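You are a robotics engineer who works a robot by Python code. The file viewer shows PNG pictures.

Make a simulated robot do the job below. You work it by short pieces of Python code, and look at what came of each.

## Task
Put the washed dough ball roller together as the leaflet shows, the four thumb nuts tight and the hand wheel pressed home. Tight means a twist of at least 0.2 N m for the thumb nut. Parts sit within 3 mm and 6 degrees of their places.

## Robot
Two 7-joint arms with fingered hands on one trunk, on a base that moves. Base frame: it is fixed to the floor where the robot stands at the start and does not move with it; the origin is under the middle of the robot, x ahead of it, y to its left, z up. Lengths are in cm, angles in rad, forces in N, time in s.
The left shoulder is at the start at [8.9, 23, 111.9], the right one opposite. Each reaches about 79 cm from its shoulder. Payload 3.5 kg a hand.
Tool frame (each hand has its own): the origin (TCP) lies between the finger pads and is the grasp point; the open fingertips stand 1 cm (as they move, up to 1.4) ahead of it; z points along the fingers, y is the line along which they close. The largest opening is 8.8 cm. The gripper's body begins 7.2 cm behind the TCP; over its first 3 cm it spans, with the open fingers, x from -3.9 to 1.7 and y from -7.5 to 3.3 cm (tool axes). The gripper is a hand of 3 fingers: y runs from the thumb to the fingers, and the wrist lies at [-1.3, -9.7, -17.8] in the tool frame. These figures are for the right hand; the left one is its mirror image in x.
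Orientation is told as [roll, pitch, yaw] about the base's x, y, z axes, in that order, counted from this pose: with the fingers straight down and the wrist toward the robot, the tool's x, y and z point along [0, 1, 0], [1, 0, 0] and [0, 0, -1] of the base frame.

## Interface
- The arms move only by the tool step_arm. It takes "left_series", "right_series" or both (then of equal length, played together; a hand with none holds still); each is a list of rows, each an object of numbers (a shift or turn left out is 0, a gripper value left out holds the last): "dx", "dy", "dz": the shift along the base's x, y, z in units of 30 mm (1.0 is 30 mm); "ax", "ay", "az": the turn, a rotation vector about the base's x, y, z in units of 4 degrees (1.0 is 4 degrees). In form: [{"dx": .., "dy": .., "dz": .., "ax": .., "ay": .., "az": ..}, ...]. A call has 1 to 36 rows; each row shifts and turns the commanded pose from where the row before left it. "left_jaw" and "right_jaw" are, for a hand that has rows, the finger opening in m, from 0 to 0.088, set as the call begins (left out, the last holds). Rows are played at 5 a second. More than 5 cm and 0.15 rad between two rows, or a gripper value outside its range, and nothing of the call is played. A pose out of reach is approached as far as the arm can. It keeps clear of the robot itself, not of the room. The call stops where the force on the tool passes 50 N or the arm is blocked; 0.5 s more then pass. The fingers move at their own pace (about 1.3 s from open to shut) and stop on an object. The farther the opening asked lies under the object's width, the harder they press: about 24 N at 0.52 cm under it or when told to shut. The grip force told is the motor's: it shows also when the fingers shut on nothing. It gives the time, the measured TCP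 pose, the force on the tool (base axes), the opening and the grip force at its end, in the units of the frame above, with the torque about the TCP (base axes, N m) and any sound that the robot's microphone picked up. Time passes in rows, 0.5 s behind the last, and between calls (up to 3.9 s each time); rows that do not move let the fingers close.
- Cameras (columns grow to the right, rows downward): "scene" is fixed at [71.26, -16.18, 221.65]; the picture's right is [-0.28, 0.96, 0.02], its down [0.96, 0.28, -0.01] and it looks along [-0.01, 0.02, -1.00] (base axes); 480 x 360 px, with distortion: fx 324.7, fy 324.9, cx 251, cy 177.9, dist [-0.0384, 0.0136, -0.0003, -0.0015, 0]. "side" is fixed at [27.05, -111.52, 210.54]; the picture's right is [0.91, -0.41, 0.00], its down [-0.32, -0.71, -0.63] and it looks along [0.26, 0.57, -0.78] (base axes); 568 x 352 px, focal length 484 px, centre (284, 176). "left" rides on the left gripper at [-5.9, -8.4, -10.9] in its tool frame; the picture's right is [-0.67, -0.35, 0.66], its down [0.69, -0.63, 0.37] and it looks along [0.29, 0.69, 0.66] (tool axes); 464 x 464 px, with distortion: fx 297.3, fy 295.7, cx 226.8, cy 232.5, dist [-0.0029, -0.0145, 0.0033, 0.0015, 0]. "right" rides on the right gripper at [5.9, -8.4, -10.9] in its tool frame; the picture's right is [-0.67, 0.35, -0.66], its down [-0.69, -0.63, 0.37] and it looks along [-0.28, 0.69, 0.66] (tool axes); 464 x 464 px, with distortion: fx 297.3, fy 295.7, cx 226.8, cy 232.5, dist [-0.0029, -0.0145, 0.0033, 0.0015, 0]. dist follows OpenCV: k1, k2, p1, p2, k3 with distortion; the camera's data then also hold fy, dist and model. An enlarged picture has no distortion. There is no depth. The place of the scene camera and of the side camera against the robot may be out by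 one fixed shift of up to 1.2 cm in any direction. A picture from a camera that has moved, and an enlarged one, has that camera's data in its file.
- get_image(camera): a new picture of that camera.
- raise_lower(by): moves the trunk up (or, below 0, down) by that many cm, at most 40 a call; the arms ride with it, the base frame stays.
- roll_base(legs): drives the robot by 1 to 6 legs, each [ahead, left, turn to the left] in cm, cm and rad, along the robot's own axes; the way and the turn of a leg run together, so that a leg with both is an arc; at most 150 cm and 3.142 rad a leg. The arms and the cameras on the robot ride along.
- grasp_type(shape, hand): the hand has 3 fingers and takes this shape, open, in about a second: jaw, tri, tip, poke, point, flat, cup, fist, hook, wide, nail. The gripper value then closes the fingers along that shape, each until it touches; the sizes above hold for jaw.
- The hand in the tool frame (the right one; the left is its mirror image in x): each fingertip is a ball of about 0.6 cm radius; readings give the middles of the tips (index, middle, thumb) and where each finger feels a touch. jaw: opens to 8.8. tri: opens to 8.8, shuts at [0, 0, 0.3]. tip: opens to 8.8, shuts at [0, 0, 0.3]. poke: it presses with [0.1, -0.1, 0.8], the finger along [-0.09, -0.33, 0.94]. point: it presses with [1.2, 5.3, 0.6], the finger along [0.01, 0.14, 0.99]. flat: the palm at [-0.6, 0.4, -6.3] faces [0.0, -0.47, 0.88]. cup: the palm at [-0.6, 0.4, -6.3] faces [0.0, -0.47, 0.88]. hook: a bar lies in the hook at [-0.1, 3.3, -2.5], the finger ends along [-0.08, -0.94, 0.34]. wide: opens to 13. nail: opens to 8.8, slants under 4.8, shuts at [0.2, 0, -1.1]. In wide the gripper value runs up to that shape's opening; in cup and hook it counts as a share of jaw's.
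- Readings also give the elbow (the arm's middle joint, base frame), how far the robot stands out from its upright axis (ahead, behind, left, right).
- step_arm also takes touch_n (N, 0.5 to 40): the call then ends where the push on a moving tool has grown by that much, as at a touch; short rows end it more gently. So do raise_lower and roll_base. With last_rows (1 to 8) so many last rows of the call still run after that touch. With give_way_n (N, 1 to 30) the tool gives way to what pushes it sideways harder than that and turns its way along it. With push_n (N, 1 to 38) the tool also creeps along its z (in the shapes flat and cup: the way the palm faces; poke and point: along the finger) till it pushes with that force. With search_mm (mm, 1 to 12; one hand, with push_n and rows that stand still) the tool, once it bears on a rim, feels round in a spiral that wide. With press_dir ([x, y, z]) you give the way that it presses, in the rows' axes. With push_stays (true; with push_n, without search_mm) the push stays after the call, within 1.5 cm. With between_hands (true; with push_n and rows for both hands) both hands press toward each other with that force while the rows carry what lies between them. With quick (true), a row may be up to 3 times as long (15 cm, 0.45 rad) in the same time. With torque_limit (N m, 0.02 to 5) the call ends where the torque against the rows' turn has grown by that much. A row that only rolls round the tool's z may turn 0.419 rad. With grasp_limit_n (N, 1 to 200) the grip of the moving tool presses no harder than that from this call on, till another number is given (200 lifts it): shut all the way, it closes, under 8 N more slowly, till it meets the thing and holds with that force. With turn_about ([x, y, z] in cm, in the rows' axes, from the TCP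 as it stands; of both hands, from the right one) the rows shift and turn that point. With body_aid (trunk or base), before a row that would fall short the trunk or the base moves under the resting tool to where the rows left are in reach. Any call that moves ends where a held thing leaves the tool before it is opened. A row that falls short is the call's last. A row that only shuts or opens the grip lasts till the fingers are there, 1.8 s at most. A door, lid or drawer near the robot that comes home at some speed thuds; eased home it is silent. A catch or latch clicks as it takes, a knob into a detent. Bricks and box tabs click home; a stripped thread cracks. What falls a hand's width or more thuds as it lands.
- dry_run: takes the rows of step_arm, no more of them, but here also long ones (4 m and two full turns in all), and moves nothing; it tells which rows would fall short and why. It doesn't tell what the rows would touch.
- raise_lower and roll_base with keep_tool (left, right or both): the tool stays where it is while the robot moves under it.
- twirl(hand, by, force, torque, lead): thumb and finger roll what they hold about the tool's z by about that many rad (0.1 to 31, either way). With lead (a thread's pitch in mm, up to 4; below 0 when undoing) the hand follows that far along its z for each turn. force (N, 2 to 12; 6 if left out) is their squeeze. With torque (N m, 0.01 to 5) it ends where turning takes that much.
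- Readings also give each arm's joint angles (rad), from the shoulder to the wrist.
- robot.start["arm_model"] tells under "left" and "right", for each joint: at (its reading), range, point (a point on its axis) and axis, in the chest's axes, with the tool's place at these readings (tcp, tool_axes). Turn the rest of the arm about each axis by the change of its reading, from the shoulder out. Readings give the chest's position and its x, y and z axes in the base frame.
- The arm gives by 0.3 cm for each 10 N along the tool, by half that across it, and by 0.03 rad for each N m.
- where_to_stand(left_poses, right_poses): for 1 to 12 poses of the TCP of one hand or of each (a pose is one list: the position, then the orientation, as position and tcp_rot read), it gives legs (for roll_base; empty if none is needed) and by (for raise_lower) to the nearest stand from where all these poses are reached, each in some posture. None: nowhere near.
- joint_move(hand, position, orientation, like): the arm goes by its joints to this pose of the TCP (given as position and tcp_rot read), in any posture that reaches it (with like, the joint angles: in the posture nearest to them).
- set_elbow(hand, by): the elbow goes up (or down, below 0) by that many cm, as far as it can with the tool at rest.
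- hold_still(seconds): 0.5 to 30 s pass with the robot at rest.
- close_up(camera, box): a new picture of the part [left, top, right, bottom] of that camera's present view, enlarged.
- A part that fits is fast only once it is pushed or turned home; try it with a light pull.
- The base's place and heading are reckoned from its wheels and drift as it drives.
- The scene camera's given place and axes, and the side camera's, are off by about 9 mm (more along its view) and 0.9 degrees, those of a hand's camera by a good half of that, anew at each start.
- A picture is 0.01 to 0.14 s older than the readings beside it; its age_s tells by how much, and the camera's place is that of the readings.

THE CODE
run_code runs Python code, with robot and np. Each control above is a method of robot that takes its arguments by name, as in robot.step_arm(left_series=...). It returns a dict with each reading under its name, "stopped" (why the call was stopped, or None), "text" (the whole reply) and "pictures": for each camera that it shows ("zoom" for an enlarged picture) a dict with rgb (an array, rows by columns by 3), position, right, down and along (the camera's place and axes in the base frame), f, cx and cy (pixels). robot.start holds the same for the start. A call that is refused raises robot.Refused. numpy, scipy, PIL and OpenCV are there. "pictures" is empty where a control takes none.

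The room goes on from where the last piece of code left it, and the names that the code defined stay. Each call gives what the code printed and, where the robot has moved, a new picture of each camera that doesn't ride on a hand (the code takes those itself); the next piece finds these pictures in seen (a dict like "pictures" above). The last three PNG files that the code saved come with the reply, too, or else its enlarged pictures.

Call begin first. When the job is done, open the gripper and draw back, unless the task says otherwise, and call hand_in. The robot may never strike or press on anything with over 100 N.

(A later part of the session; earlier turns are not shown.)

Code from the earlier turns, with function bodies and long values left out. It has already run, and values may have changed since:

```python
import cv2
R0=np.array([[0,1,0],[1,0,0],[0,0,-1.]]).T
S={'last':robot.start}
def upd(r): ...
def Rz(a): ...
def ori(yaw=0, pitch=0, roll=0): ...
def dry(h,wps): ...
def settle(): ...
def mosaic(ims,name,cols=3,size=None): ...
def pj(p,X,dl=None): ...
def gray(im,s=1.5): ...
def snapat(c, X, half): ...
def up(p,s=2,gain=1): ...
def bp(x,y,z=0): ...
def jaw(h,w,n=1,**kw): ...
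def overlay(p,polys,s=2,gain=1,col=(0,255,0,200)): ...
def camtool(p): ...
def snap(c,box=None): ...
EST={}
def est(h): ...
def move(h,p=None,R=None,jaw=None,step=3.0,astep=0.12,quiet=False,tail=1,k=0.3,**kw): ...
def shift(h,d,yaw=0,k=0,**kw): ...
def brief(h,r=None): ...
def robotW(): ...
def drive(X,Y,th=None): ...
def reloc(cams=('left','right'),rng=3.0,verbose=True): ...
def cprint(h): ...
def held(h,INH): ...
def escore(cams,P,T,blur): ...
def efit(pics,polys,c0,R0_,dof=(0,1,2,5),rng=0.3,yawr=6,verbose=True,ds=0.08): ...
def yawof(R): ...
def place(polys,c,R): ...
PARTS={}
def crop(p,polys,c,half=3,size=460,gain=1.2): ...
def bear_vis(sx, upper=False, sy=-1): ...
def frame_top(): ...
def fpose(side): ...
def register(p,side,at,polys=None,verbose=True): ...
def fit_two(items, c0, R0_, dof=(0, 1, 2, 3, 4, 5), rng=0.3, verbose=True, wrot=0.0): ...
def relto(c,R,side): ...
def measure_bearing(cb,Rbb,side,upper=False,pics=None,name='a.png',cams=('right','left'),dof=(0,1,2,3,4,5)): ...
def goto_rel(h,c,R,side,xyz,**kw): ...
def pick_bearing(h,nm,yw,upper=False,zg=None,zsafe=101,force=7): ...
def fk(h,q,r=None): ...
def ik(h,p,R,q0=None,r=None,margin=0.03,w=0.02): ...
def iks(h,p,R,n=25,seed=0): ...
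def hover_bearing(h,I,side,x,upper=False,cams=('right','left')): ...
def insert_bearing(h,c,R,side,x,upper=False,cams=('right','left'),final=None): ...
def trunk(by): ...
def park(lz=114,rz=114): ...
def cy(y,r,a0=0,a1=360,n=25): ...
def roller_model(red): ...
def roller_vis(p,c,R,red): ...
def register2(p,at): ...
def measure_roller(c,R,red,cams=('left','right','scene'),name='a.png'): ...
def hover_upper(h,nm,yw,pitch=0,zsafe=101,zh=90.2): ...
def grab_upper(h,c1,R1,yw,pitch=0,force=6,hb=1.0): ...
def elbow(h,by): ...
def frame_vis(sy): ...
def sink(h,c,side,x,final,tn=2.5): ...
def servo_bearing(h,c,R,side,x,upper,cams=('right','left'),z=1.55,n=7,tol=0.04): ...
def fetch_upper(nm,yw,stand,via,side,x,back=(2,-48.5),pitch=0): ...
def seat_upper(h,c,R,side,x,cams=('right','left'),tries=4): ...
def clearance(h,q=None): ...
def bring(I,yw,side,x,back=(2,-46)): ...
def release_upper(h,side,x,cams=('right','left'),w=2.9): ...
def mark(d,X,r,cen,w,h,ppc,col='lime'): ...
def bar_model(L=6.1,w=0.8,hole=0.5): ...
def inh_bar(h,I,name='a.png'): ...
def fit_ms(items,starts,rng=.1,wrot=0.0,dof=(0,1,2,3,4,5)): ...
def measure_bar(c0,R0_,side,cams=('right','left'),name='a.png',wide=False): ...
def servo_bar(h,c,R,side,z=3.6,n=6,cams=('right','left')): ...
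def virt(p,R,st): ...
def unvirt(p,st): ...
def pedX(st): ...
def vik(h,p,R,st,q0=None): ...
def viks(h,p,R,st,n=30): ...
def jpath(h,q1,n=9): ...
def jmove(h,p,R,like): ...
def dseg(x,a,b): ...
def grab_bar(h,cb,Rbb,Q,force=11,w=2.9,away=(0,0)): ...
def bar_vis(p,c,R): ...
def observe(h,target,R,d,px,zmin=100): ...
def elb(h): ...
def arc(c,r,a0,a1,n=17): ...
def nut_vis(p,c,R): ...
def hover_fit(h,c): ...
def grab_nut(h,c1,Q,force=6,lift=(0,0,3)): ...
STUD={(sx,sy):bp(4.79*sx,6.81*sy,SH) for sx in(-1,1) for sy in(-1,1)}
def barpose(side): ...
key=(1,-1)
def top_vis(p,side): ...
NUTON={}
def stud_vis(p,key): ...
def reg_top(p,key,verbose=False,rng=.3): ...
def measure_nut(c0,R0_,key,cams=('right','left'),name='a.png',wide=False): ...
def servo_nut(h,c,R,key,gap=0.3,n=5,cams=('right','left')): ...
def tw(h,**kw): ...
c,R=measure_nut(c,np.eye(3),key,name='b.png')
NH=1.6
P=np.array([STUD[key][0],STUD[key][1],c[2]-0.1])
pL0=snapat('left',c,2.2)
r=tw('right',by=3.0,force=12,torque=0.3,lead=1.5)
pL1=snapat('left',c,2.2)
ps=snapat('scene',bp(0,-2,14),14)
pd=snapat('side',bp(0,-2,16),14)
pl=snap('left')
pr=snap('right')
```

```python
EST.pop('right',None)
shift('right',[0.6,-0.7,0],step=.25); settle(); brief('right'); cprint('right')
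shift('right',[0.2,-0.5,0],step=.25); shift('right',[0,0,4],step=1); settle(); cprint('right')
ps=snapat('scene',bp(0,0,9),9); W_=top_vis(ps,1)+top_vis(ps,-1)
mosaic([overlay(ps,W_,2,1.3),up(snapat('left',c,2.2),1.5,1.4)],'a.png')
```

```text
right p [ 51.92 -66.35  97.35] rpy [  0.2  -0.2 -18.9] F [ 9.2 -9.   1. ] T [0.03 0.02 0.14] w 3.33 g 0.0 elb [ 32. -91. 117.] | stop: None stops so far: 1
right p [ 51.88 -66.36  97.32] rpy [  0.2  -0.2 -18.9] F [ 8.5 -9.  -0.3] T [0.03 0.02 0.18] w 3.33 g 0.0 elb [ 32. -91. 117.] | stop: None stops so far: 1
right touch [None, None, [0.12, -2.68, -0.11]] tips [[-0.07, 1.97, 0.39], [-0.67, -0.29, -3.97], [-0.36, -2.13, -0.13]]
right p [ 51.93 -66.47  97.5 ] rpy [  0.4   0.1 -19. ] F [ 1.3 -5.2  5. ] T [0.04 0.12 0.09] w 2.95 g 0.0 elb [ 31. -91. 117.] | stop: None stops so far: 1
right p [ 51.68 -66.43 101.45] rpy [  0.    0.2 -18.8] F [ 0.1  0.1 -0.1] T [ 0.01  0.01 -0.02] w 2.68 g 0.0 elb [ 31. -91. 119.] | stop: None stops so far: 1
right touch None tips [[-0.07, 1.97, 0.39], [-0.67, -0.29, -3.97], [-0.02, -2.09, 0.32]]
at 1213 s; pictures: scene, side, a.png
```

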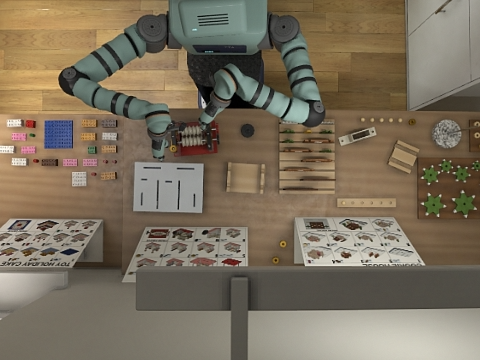

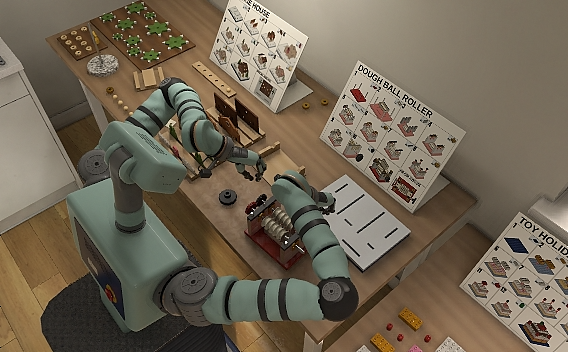

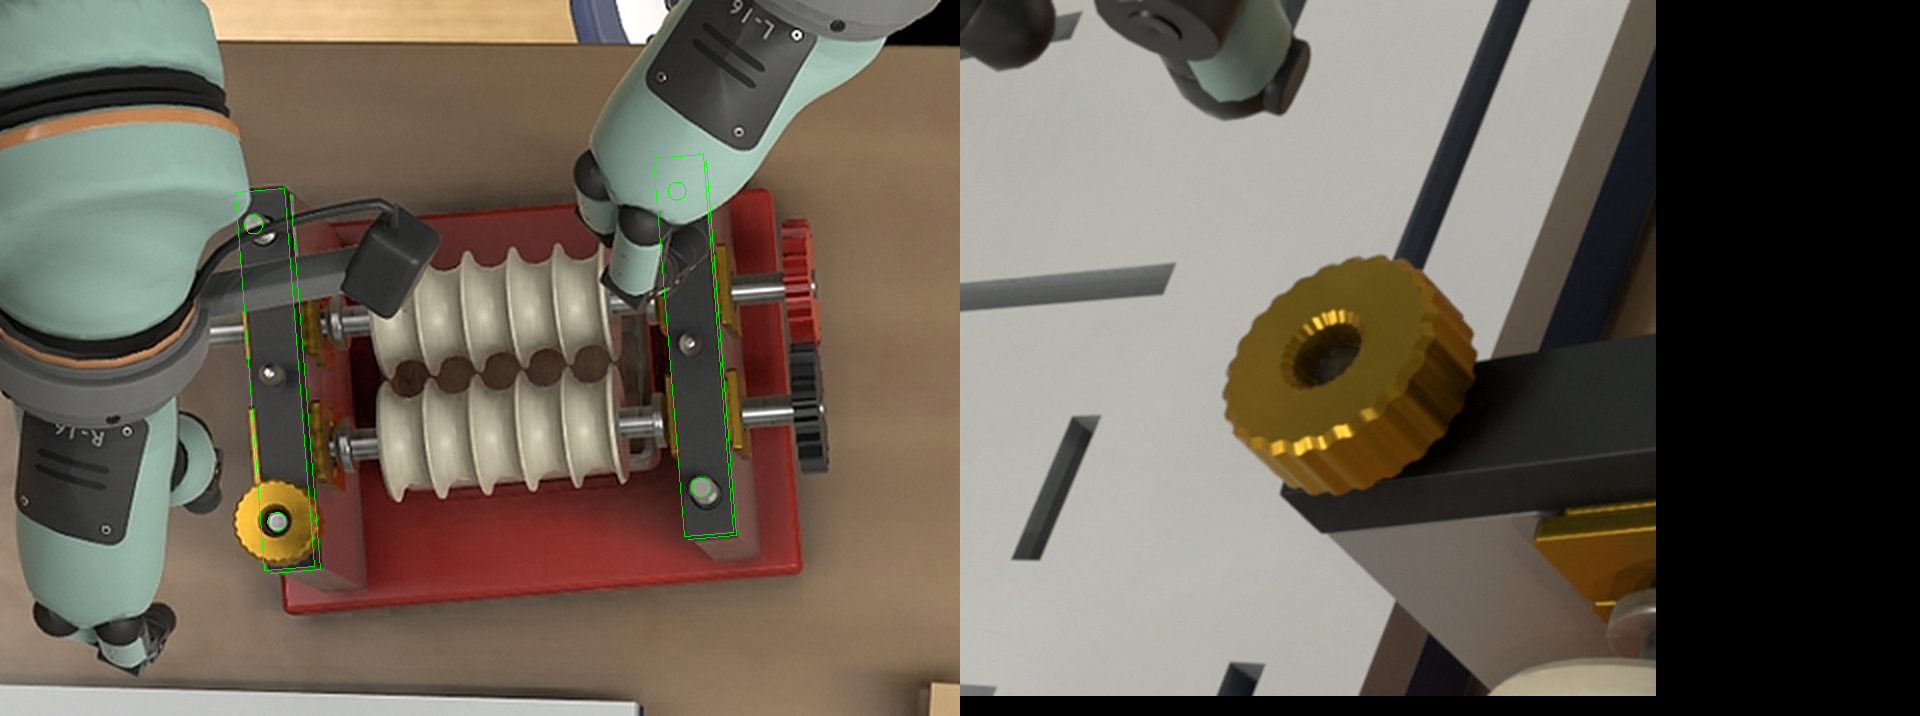

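```python
NUTON[key]=STUD[key]+[0,0,0.3]
shift('right',[0,0,2],quiet=True); upd(robot.grasp_type(shape='tri',hand='right'))
def nut_grip(h,key,yw,dz=-0.25,force=200):
    top=STUD[key]+[0,0,0.3]; Q=ori(yw); P=top+[0,0,dz]-Q[:,1]*0.0
    move(h,P+[0,0,3.5],Q,jaw=3.9,quiet=True,step=1.5); settle()
    p=snapat(h,top,3); c1,_=fit_two([(p,nut_vis(p,top,np.eye(3)))],top,np.eye(3),dof=(0,1),rng=.4); P2=P+(c1-top)*.7+(est(h)[0]-camtool(p)[0])*[.35,.35,0]
    r=move(h,P2,Q,step=.5,touch_n=3,k=0,quiet=True)
    if r['stopped']: cprint(h); return False
    jaw(h,0,n=3,grasp_limit_n=force); settle(); brief(h); cprint(h); return True
def fmean(h):
    r=S['last']; return Rz(S['a'])@np.array(r.get(h+'_mean force') or r[h+'_ft_force'])
def tz(h,n=2):
    v=[]
    for i in range(n): r=upd(robot.hold_still(seconds=0.5)); v.append(r[h+'_ft_torque'][2])
    return float(np.mean(v))
nut_grip('right',key,105); print(fmean('right'),tz('right'))
p=snapat('left',STUD[key],3); p2=snapat('right',STUD[key],3); mosaic([up(p,1.5,1.4),up(p2,1.5,1.4)],'a.png')
```

```text
fit shift [0.06 0.09 0.  ] rot [0. 0. 0.] score 0.77
right p [ 50.09 -64.07  97.01] rpy [ -0.2  -0.1 104.9] F [-0.2 -0.2  0.1] T [-0.01  0.01  0.04] w 1.68 g 17.7 elb [ 32. -92. 109.] | stop: None stops so far: 1
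right touch [[0.6, 1.2, 0.42], [-0.46, 1.01, 0.33], [0.0, -1.34, 0.2]] tips [[0.77, 1.43, 0.43], [-0.63, 1.27, 0.23], [0.01, -1.72, 0.2]]
[-0.222 -0.168  0.14 ] 0.01
at 1224 s; pictures: scene, side, a.png
```

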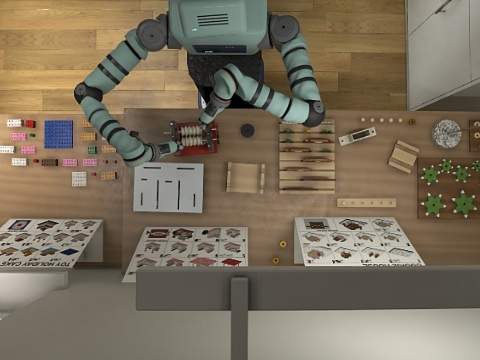

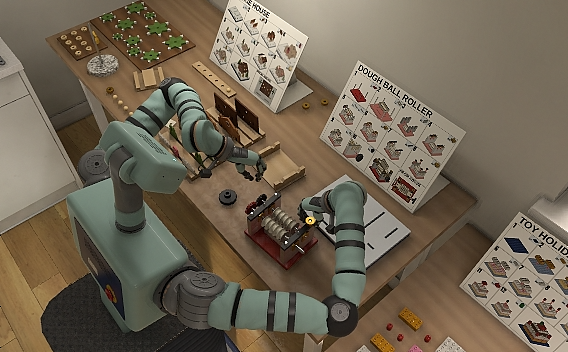

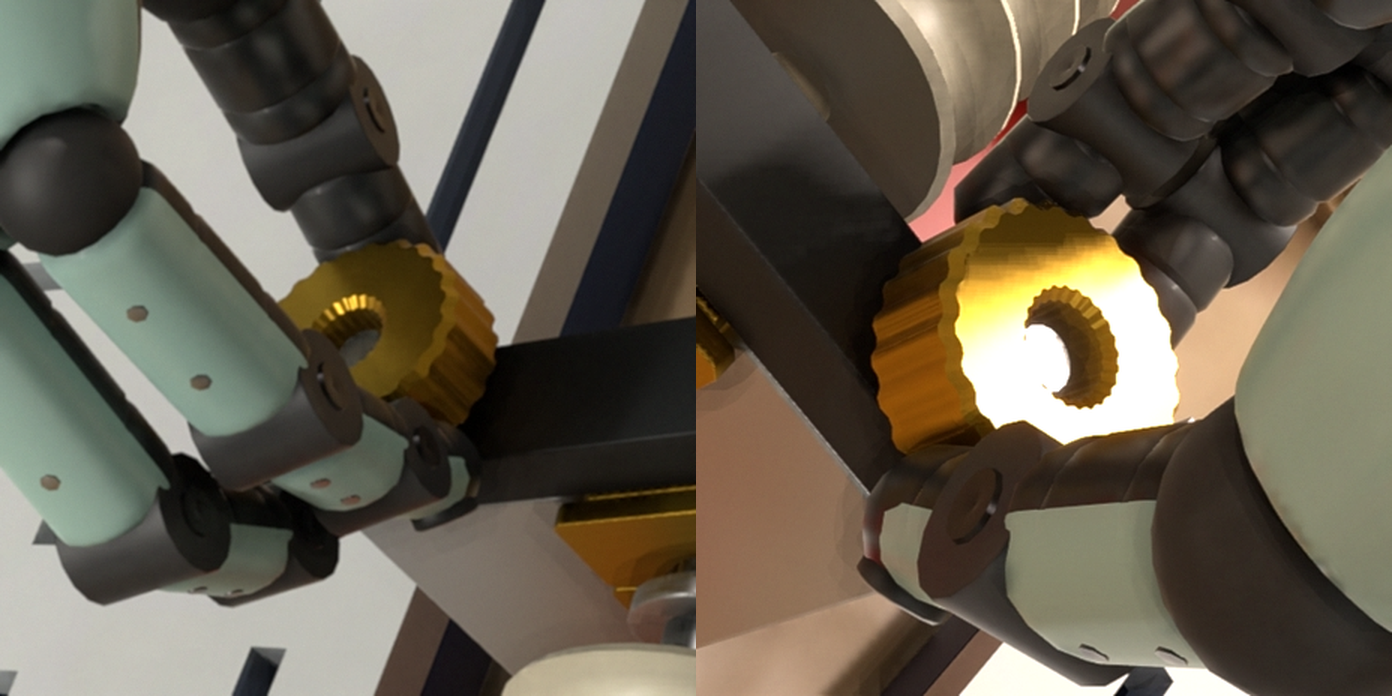

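```python
def ring(p,c,r=1.32,z=-0.55,n=720):
    a=np.arange(n)*2*np.pi/n; P=c+np.stack([r*np.cos(a),r*np.sin(a),z+0*a],1); uv=pj(p,P); g=gray(p['rgb'],1.0)
    return cv2.remap(g.astype(np.float32),uv[:,0].astype(np.float32)[None],uv[:,1].astype(np.float32)[None],cv2.INTER_LINEAR)[0]
def tighten(h,key,target=0.3,stepdeg=4,nmax=12,obs=None):
    out=[]; ims=[]
    for i in range(nmax):
        r=shift(h,[0,0,0],yaw=-stepdeg,astep=0.035,quiet=True,tail=1)
        t=(r[h+'_ft_torque'][2]+2*tz(h,2))/3; F=fmean(h); out.append(t)
        print(i,'yaw',round(yawof(est(h)[1]@R0.T),1),'Tz',round(t,3),'F',np.round(F,1),'g',S['last'][h+'_gripper_force'],'tips',np.round(np.array(S['last'][h+'_fingertips'])[:,:2],1).tolist(),[k for k in r if 'sound' in k or 'hear' in k])
        if obs: ims.append(crop(snapat(obs,STUD[key],2.5),[],STUD[key],1.9,320,1.5))
        if t>=target or np.linalg.norm(F)>12 or r['stopped']: break
    if obs: mosaic(ims,'a.png',6)
    return out
out=tighten('right',key,obs='left')
```

```text
0 yaw 101.0 Tz 0.05 F [-0.4  2.4  1.6] g 24.3 tips [[0.8, 1.3], [-0.6, 1.3], [-0.1, -1.7]] []
1 yaw 97.0 Tz 0.097 F [2.  1.7 1.2] g 23.9 tips [[0.7, 1.4], [-0.7, 1.2], [-0.0, -1.7]] []
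2 yaw 93.0 Tz 0.203 F [1.9 2.2 1.8] g 23.8 tips [[0.8, 1.5], [-0.6, 1.3], [-0.1, -1.7]] []
3 yaw 89.0 Tz 0.26 F [2.5 1.8 1.8] g 23.9 tips [[0.8, 1.4], [-0.6, 1.2], [-0.2, -1.7]] []
4 yaw 85.0 Tz 0.35 F [3.7 0.4 2.4] g 24.5 tips [[0.7, 1.4], [-0.6, 1.2], [-0.1, -1.7]] []
at 1233 s; pictures: scene, side, a.png
```

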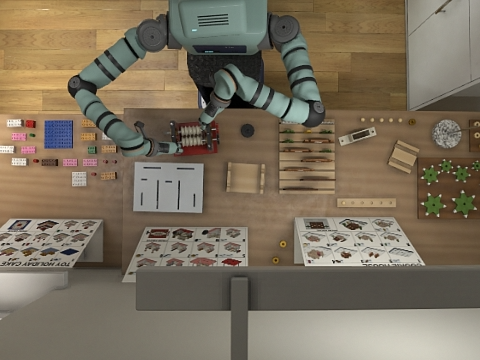

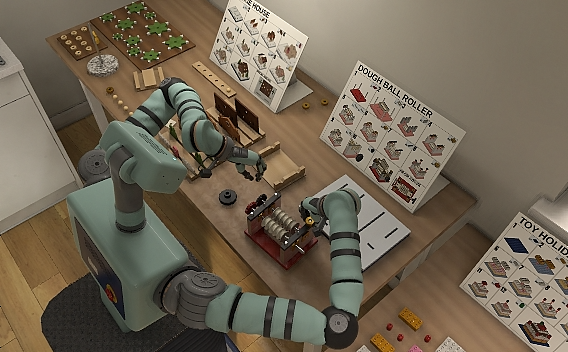

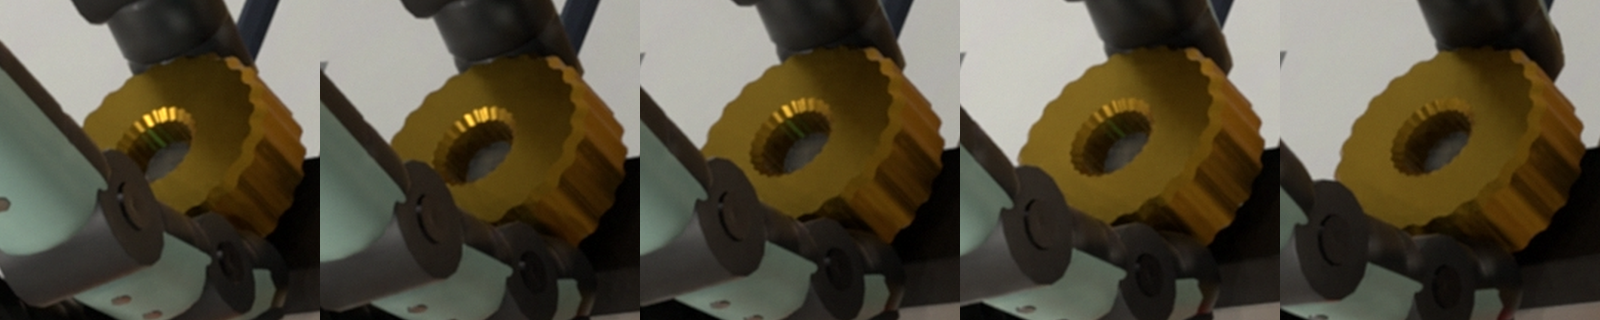

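```python
def touchW(h,key):
    P,Q=est(h)
    for t in S['last'].get(h+'_touch') or []:
        if t: d=P+Q@np.array(t)-STUD[key]; print('touch r',round(np.hypot(d[0],d[1]),2),'z rel',round(d[2],2),end='; ')
    print()
touchW('right',key)
def letgo(h):
    jaw(h,3.8,n=2); cprint(h); shift(h,[0,0,4],step=1,quiet=True); shift(h,[0,0,5],step=2)
letgo('right'); settle()
c,R=measure_nut(NUTON[key],np.eye(3),key)
```

```text
touch r 1.29 z rel -0.39; touch r 1.22 z rel -0.24; touch r 1.4 z rel -0.1; 
right touch None tips [[0.7, 2.48, 0.46], [-0.62, 2.54, 0.33], [0.01, -2.58, 0.23]]
right p [ 50.03 -64.16 105.83] rpy [ 0.2  0.  85.2] F [ 0.7 -0.1 -0.1] T [ 0.01 -0.01 -0.01] w 3.7 g 0.1 elb [ 31. -92. 114.] | stop: None stops so far: 1
reg right [-0.01 -0.06  0.  ] reg left [-0.1  -0.09  0.  ] score 0.79 [np.float64(0.87), np.float64(0.71)]
bottom rel [ 0.05  0.03 -1.3 ] top rel [0.03 0.01 0.3 ] axis [-0.5 -0.7]
at 1238 s; pictures: scene, side, a.png
```

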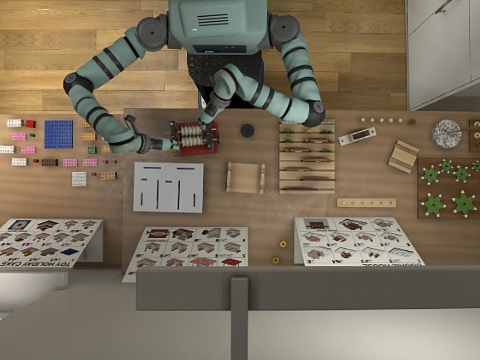

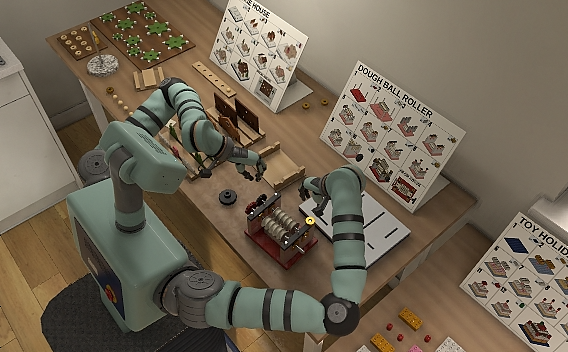

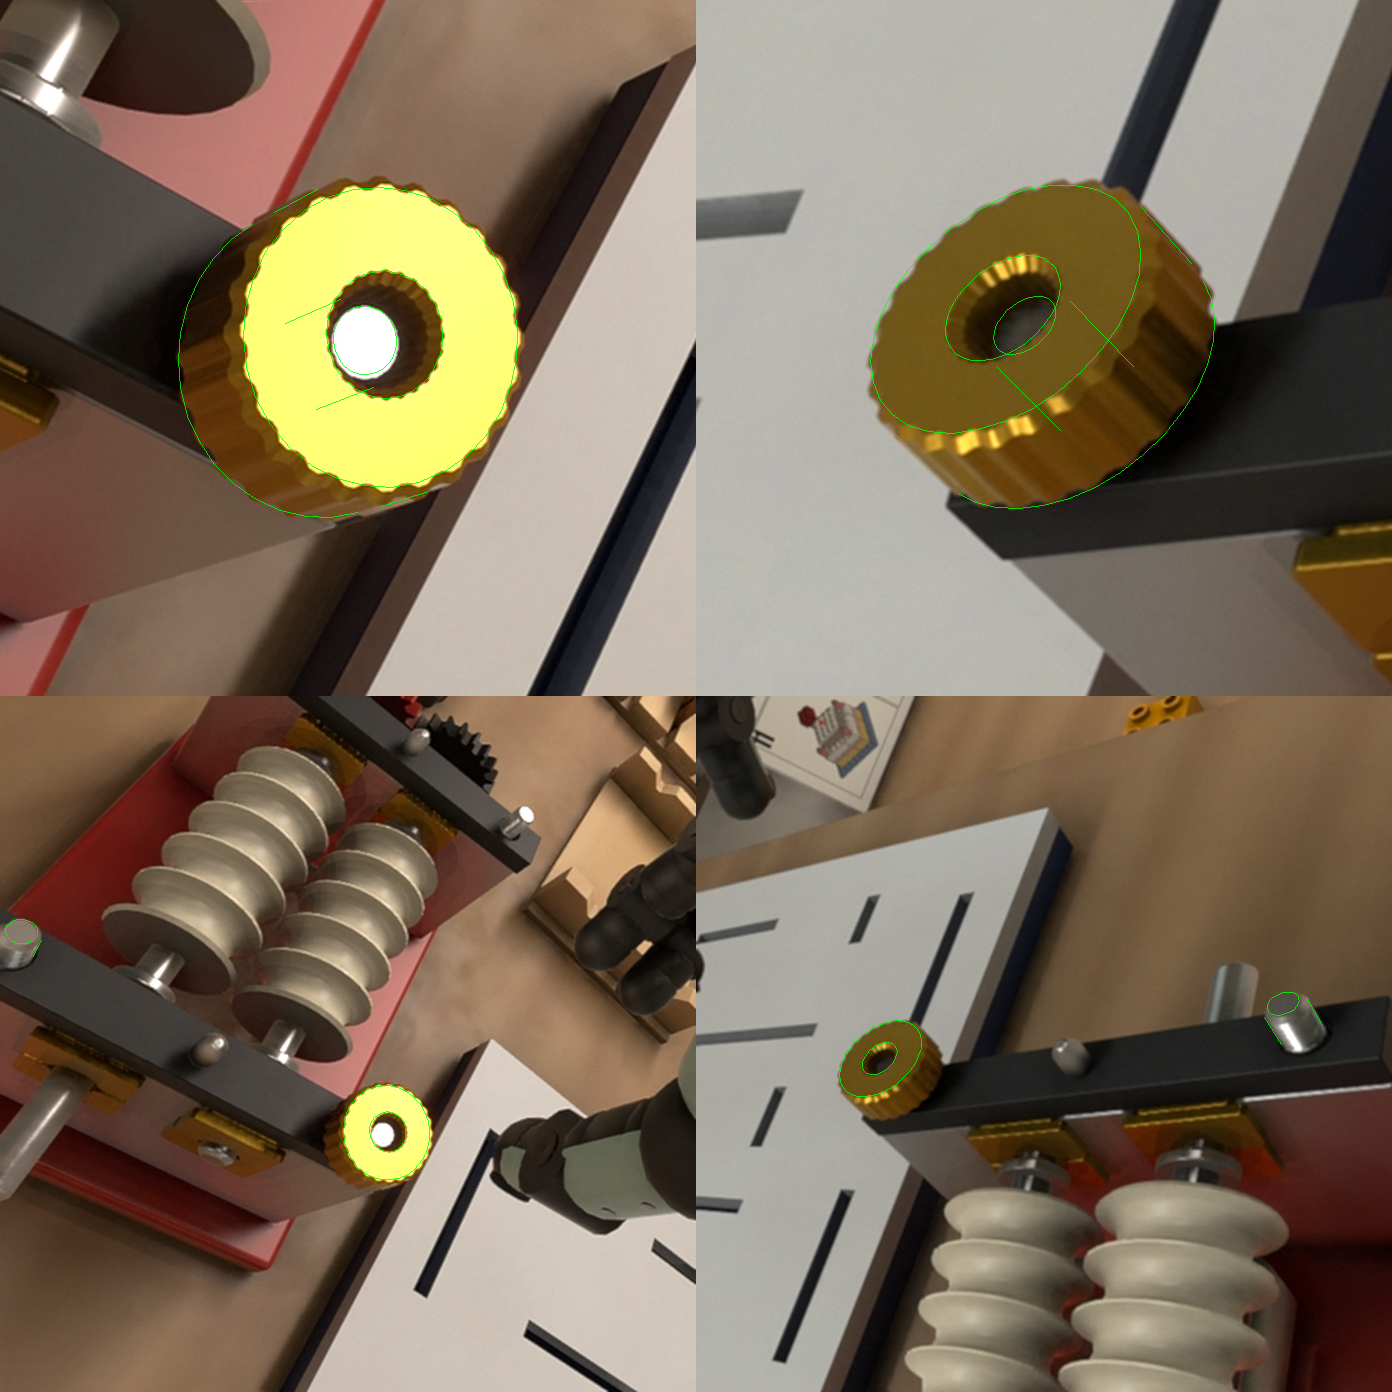

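```python
park()
print(S['last']['right_joint angles'],S['last']['left_joint angles'])
for st in[(7.2,-12,.65),(7.2,-8,.65),(7.2,-14,.8)]:
    for nm,yw in[('N2',35),('N3',25)]:
        n=PARTS[nm][0]; print(nm,end=' '); vik('right',[n[0],n[1],87.1],ori(yw),st,q0=[1.4,1.3,-1.3,1.0,2.0,-1.2,0.3])
ps=snapat('scene',np.array([90,-24,87]),12); pd=snapat('side',np.array([90,-24,87]),10)
ims=[]
for nm in('N2','N3'):
    n=PARTS[nm][0]*[1,1,0]+[0,0,87.5]; a=snapat('scene',n,3); b=snapat('side',n,3)
    c1,_=fit_two([(a,nut_vis(a,n,np.eye(3))),(b,nut_vis(b,n,np.eye(3)))],n,np.eye(3),dof=(0,1,2),rng=.3); print(nm,c1); PARTS[nm]=(c1,np.eye(3))
    ims+=[crop(x,place(nut_vis(x,c1,np.eye(3)),c1,np.eye(3)),c1,2.5,400,1.8) for x in(a,b)]
mosaic(ims,'b.png',4); mosaic([up(ps,1.6,1.5),up(pd,1.6,1.5)],'a.png')
```

```text
[1.562, 2.037, -0.654, 2.257, 2.412, -1.613, 1.122] [1.97, 1.506, -0.852, 2.332, 2.454, -2.11, 2.042]
N2 (7.2, -12, 0.65) ped 29.6 err 0.0 [ 1.18  1.51 -1.21  1.13  2.06 -0.81  0.08] mg 0.8 elbow [ 55. -39. 111.]
N3 (7.2, -12, 0.65) ped 29.6 err 0.0 [ 1.29  1.21 -1.13  0.47  2.14 -0.99 -0.09] mg 0.44 elbow [ 58. -31. 108.]
N2 (7.2, -8, 0.65) ped 29.6 err 0.0 [ 1.11  1.56 -1.18  1.1   2.18 -0.8  -0.06] mg 0.68 elbow [ 54. -37. 111.]
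N3 (7.2, -8, 0.65) ped 29.6 err 0.0 [ 1.26  1.21 -1.07  0.34  2.22 -1.04 -0.23] mg 0.31 elbow [ 58. -27. 107.]
N2 (7.2, -14, 0.8) ped 29.0 err 0.0 [ 1.1   1.73 -1.32  1.25  2.19 -0.66  0.03] mg 0.67 elbow [ 56. -39. 114.]
N3 (7.2, -14, 0.8) ped 29.0 err 0.0 [ 1.08  1.5  -1.16  0.74  2.22 -0.86 -0.  ] mg 0.64 elbow [ 59. -34. 110.]
fit shift [-0.04 -0.04 -0.02] rot [0. 0. 0.] score 0.8
N2 [ 88.052 -20.968  87.476]
fit shift [ 0.02 -0.01 -0.31] rot [0. 0. 0.] score 0.72
N3 [ 94.814 -23.919  87.193]
at 1243 s; pictures: scene, side, b.png, a.png
```

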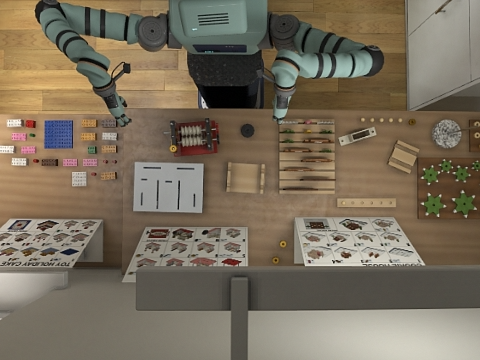

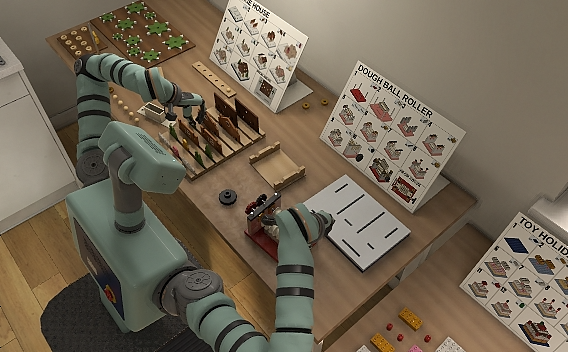

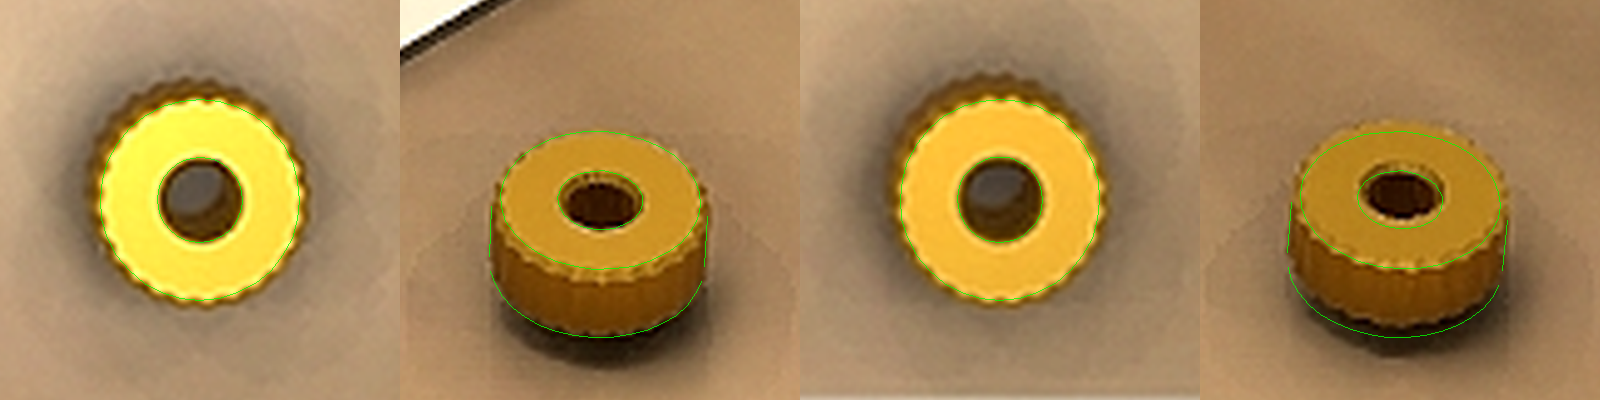

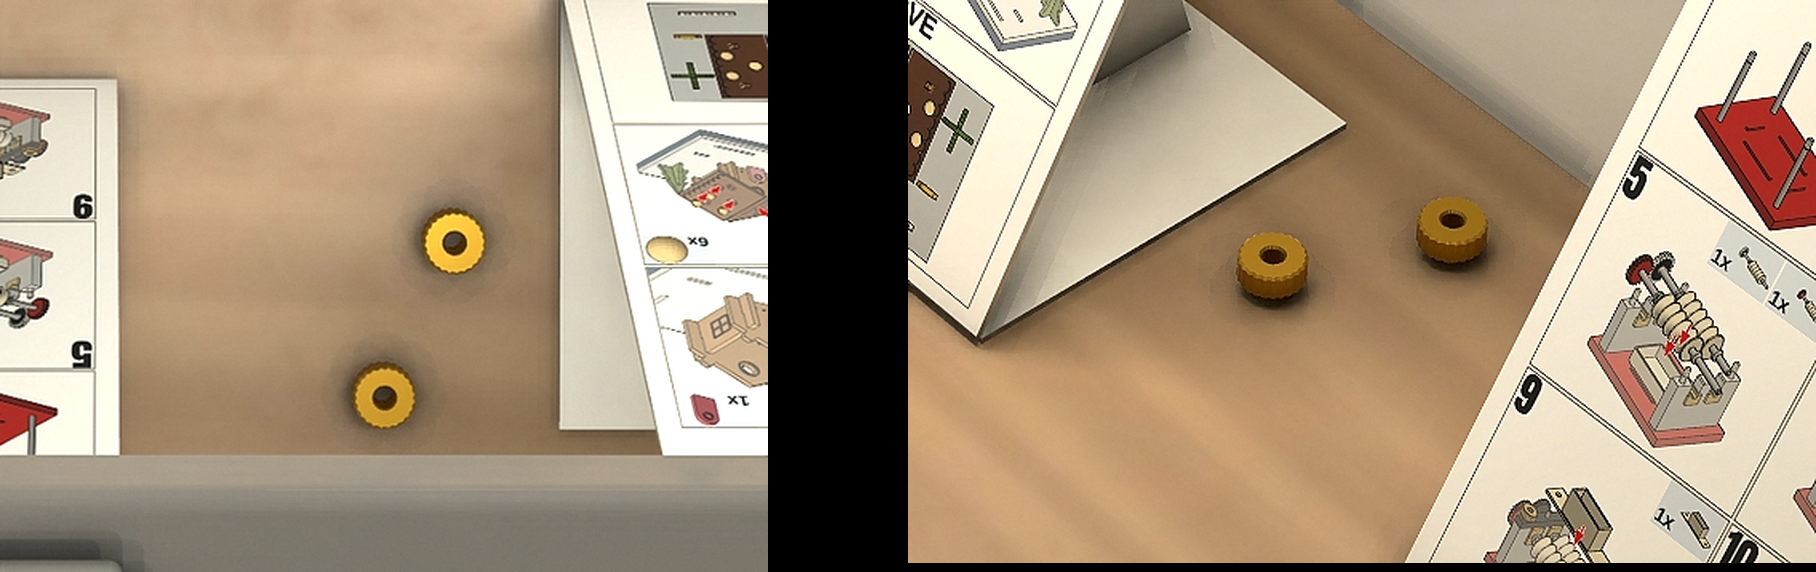

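```python
PARTS['N3']=(np.array([94.8,-23.92,87.48]),np.eye(3))
def far_stance():
    drive(2,-15,0.72); reloc(('right',)); drive(7.2,-15); reloc(('right',)); print('ped',pedX(robotW()))
far_stance()
n=PARTS['N2'][0]; Q=ori(38)
wp=[([70,-24,106],Q),([81,-24,97],Q),([n[0]-.8,n[1]-.8,92.5],Q),([n[0],n[1],90.5],Q),([n[0],n[1],87.1],Q)]
print(dry('right',wp)); brief('right'); brief('left')
```

```text
robot [  2.074 -14.955   0.717]
reloc [-0.13  -0.363 -0.005] [('r', 'B00'), ('r', 'B01'), ('r', 'B02'), ('r', 'B12')] rms 0.06 robot [  1.932 -15.122   0.712]
robot [  7.095 -14.656   0.713]
reloc [-0.233 -0.055 -0.001] [('r', 'B00'), ('r', 'B01'), ('r', 'B02'), ('r', 'B12')] rms 0.18 robot [  6.883 -14.754   0.713]
ped 29.0935869927099
every row is in reach
right fingertips at the last pose, as now bent (base frame): [[91.8, 5.6, 86.6], [92.9, 4.8, 86.7], [89.3, 1.1, 86.8]]
right p [ 55.66 -13.21 113.85] rpy [-0.3  0.2 50.2] F [ 0.1 -0.1  0. ] T [-0.    0.06 -0.05] w 3.7 g 0.1 elb [ 47. -48. 122.] | stop: None stops so far: 1
left p [ 23.45  24.73 114.01] rpy [ 0.2  0.2 40.3] F [-0.1 -0.2 -0.3] T [-0.03  0.01  0.  ] w 0.53 g 0.1 elb [ -6.  36. 123.] | stop: None stops so far: 1
at 1251 s; pictures: scene, side
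```

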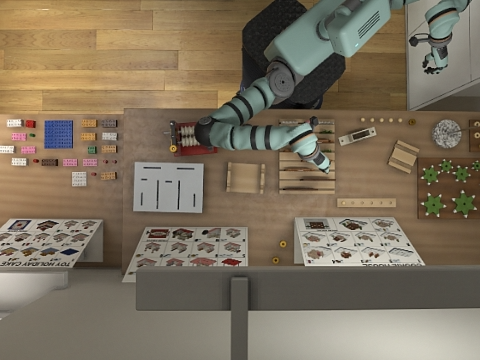

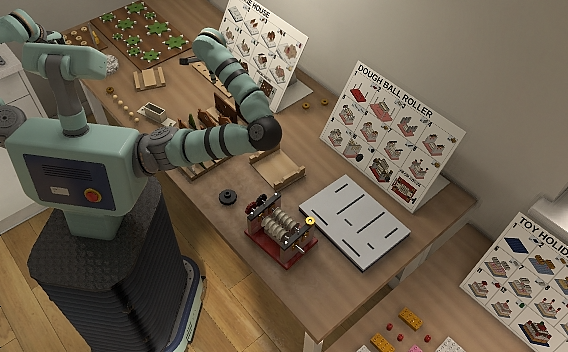

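```python
NZ=87.48
def hover_fit(h,c):
    p=snapat(h,c,3); c=np.array([c[0],c[1],NZ]); c1,_=fit_two([(p,nut_vis(p,c,np.eye(3)))],c,np.eye(3),dof=(0,1),rng=.5)
    S['img']=crop(p,place(nut_vis(p,c1,np.eye(3)),c1,np.eye(3)),c1,2.6,600,1.3)
    P,_=camtool(p); return c1+(est(h)[0]-P)*[.5,.5,0]
def grab_nut(h,c1,Q,force=7,lift=(0,0,3),w=3.7):
    move(h,[c1[0],c1[1],88.8],Q,jaw=w,step=0.7,quiet=True,touch_n=2.5); settle()
    if S['last']['stopped']: cprint(h); return None
    c2=hover_fit(h,c1); print('refit',c2-c1)
    move(h,[c2[0],c2[1],87.22],Q,step=0.3,quiet=True,touch_n=2.5,k=0)
    if S['last']['stopped']:
        cprint(h)
        if est(h)[0][2]>87.4: return None
    jaw(h,0,n=3,grasp_limit_n=force); settle(); cprint(h); brief(h)
    P,Q2=est(h); I=(Q2.T@np.array([0,0,NZ-P[2]]),Q2.T)
    shift(h,[0,0,1.],step=0.4,quiet=True); shift(h,np.array(lift)-[0,0,1],step=0.7,quiet=True); settle(); cprint(h)
    p2=snapat(h,est(h)[0],3); P,Q2=camtool(p2); c0,R0_=P+Q2@I[0],Q2@I[1]
    c3,R3=fit_two([(p2,nut_vis(p2,c0,R0_))],c0,R0_,dof=(0,1),rng=.4)
    I=(Q2.T@(c3-P),Q2.T@R3); print('in hand',I[0])
    mosaic([S['img'],crop(p2,place(nut_vis(p2,c3,R3),c3,R3),c3,2.6,600,1.3)],'a.png')
    return I
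def follow(h,wp,tn=3,**kw):
    for k,(P,Q) in enumerate(wp):
        r=move(h,P,Q,step=2,**({'touch_n':tn} if k else {}),**kw)
        if r['stopped']: return False
    settle(); return True
if follow('right',wp[:3],jaw=3.7):
    c1=hover_fit('right',n); print(c1)
    ps=snapat('scene',n+[-4,0,8],12); mosaic([S['img'],up(snap('right'),1.3,1.3),up(ps,1.3,1.4)],'a.png')
```

```text
right p [ 69.99 -24.05 105.86] rpy [-0.1  0.1 37.9] F [-0.9  1.1  0.3] T [-0.01  0.01 -0.02] w 3.67 g 0.1 elb [ 42. -51. 122.] | stop: None stops so far: 1
right p [ 81.13 -24.07  97.08] rpy [-0.1  0.1 37.8] F [-0.6 -0.3 -0.2] T [0.03 0.03 0.01] w 3.67 g 0.0 elb [ 50. -47. 119.] | stop: None stops so far: 1
right p [ 87.21 -21.83  92.59] rpy [ 0.2 -0.1 37.9] F [0.2 0.1 0.3] T [-0.02  0.01 -0.06] w 3.67 g 0.0 elb [ 55. -42. 115.] | stop: None stops so far: 1
fit shift [-0.09 -0.18  0.  ] rot [0. 0. 0.] score 0.61
[ 87.943 -21.15   87.48 ]
at 1264 s; pictures: scene, side, a.png
```

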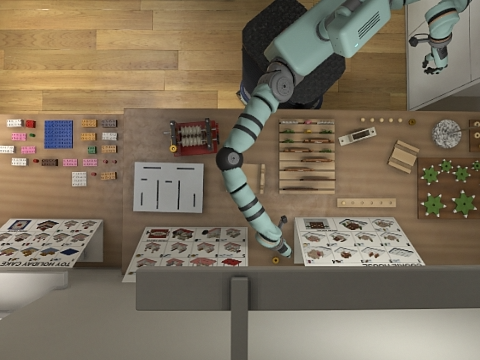

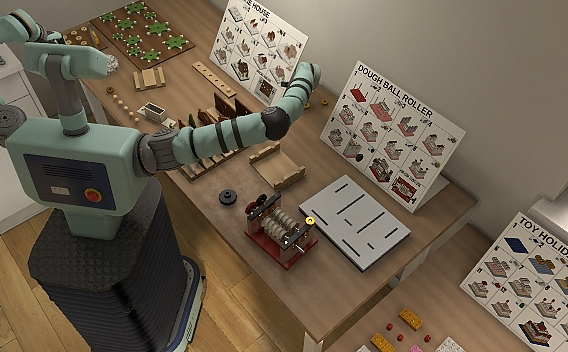

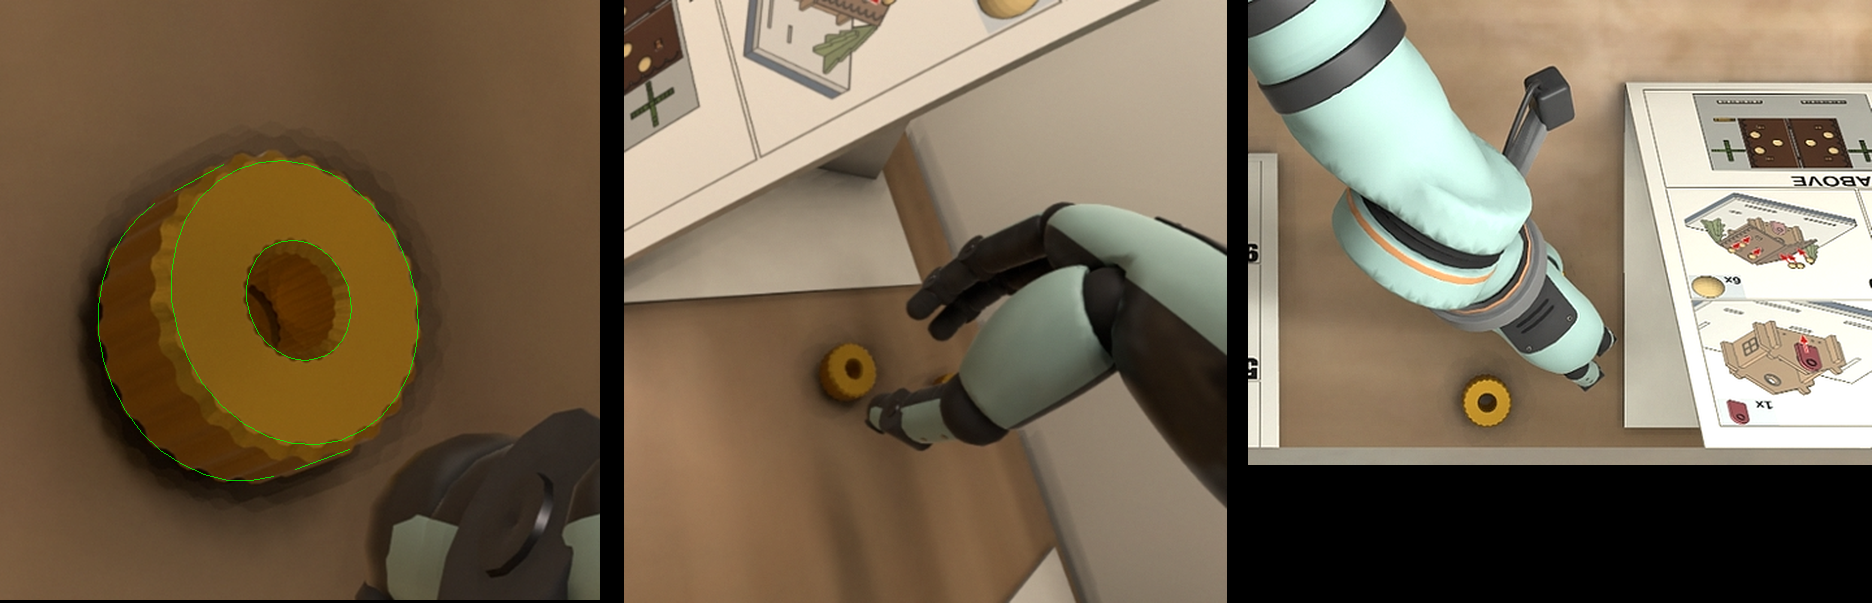

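```python
INH=grab_nut('right',c1,Q,lift=(-.5,-.5,3)); brief('right')
```

```text
fit shift [0.15 0.   0.  ] rot [0. 0. 0.] score 0.52
refit [0.095 0.008 0.   ]
right touch [[0.68, 0.88, 0.49], [-0.5, 0.96, 0.29], [-0.02, -1.6, 0.31]] tips [[0.74, 1.18, 0.38], [-0.7, 1.44, 0.28], [-0.09, -2.03, 0.32]]
right p [ 88.09 -21.14  87.27] rpy [ 0.2 -0.1 37.9] F [0. 0. 1.] T [ 0.01 -0.   -0.02] w 1.56 g 5.9 elb [ 56. -41. 113.] | stop: None stops so far: 1
right touch [[0.54, 0.86, 0.39], [-0.55, 0.87, 0.3], [0.03, -1.6, 0.31]] tips [[0.74, 1.18, 0.38], [-0.66, 1.21, 0.28], [0.01, -2.0, 0.32]]
fit shift [-0.24 -0.1   0.  ] rot [0. 0. 0.] score 0.42
in hand [ 0.069 -0.246 -0.26 ]
right p [ 87.51 -21.73  90.27] rpy [ 0.2 -0.1 37.9] F [ 0.  -0.2 -0.2] T [-0.01 -0.01 -0.02] w 1.67 g 7.2 elb [ 55. -41. 114.] | stop: None stops so far: 1
at 1273 s; pictures: scene, side, a.png
```

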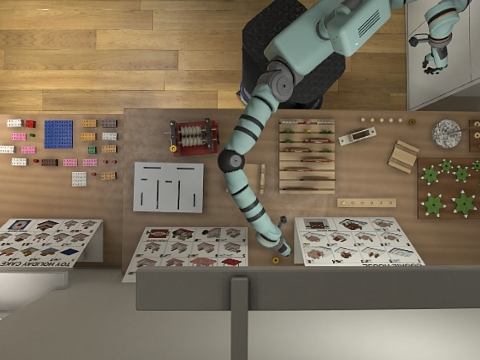

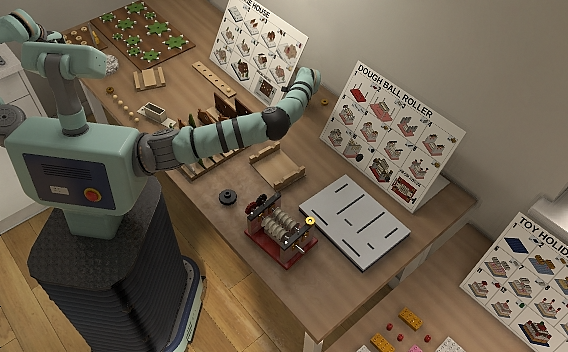

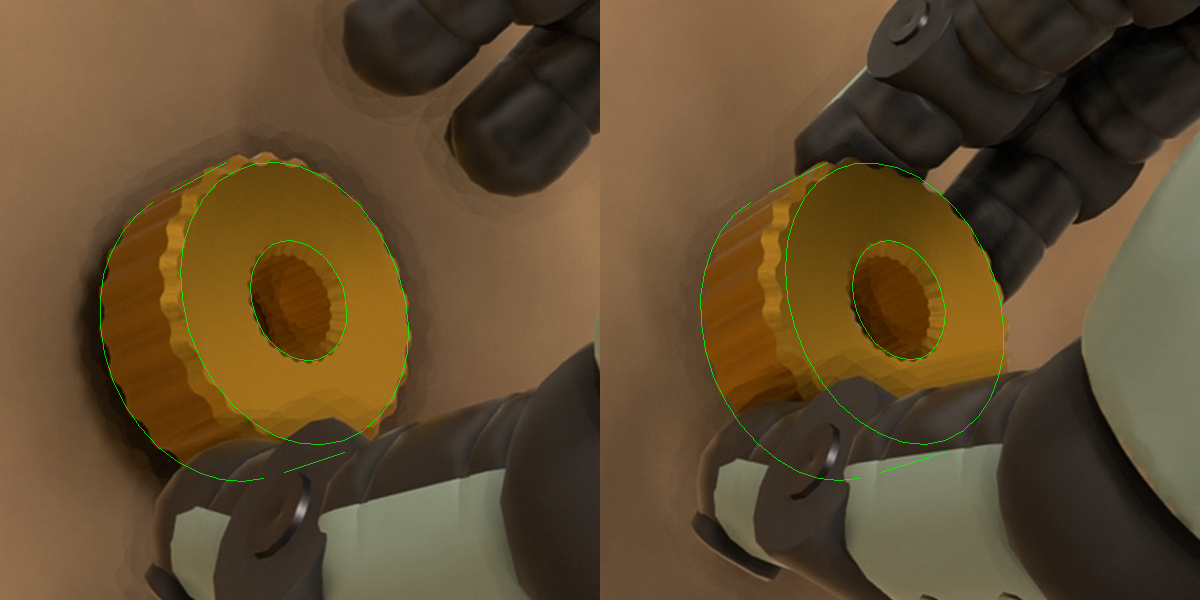

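```python
def back_from_far(Q):
    ok=follow('right',[([81,-24,97],Q),([70,-24,106],Q),([56,-13,113],ori(60))],tn=5,quiet=True); assert ok
    drive(2,-15,0.0); drive(2,-46); cprint('right')
    X,Y,_=robotW(); move('left',[X+38,Y+20,114],ori(0),quiet=True); settle(); reloc(('left','right'))
def hover_nut(h,I,key,yw,cams=('right','left')):
    Q=ori(yw); P=STUD[key]+[0,0,NH+1.0]-Q@I[0]
    t=dry(h,[(P+[0,0,7],Q),(P-[0,0,2.5],Q)]).split('\n')[0]
    if 'every row' not in t: print(t); return None
    move(h,P+[0,0,7],Q,step=2,quiet=True); move(h,P+[0,0,2],Q,step=1.5,quiet=True); move(h,P,Q,step=.7,touch_n=3); settle(); print(S['last'][h+'_joint angles'])
    c,R=held(h,I); return measure_nut(c,R,key,wide=True,cams=cams)
back_from_far(Q)
key=(-1,-1)
print(observe('left',bp(-2,-6.8,9.8),ori(-35,-10),33,(330,190)))
c,R=hover_nut('right',INH,key,95.1)
```

```text
robot [  2.242 -15.022   0.007]
robot [  2.092 -46.158  -0.006]
right touch [[0.62, 0.89, 0.38], [-0.62, 1.0, 0.33], [-0.12, -1.55, 0.27]] tips [[0.74, 1.18, 0.38], [-0.84, 1.36, 0.4], [0.01, -2.0, 0.3]]
reloc [0.329 0.57  0.006] [('l', 'A01'), ('l', 'A02'), ('l', 'A12'), ('r', 'A01'), ('r', 'A02'), ('r', 'A10'), ('r', 'A11'), ('r', 'A12'), ('r', 'A20'), ('r', 'A21'), ('r', 'A22'), ('r', 'P2'), ('r', 'P3')] rms 0.19 robot [  2.455 -45.722  -0.002]
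True
right p [ 40.62 -64.6   99.32] rpy [ 0.2  0.2 95. ] F [ 0.2  0.1 -0.8] T [ 0.02  0.01 -0.03] w 1.58 g 7.0 elb [ 24. -96. 115.] | stop: None stops so far: 1
[1.363, 1.564, -0.908, 2.183, 2.604, -1.337, -0.384]
reg right [0.01 0.04 0.  ] reg left [-0.14 -0.01  0.  ] score 0.52 [np.float64(0.66), np.float64(0.38)]
bottom rel [0.25 0.12 0.86] top rel [0.24 0.12 2.46] axis [-0.2 -0. ]
at 1307 s; pictures: scene, side, a.png
```

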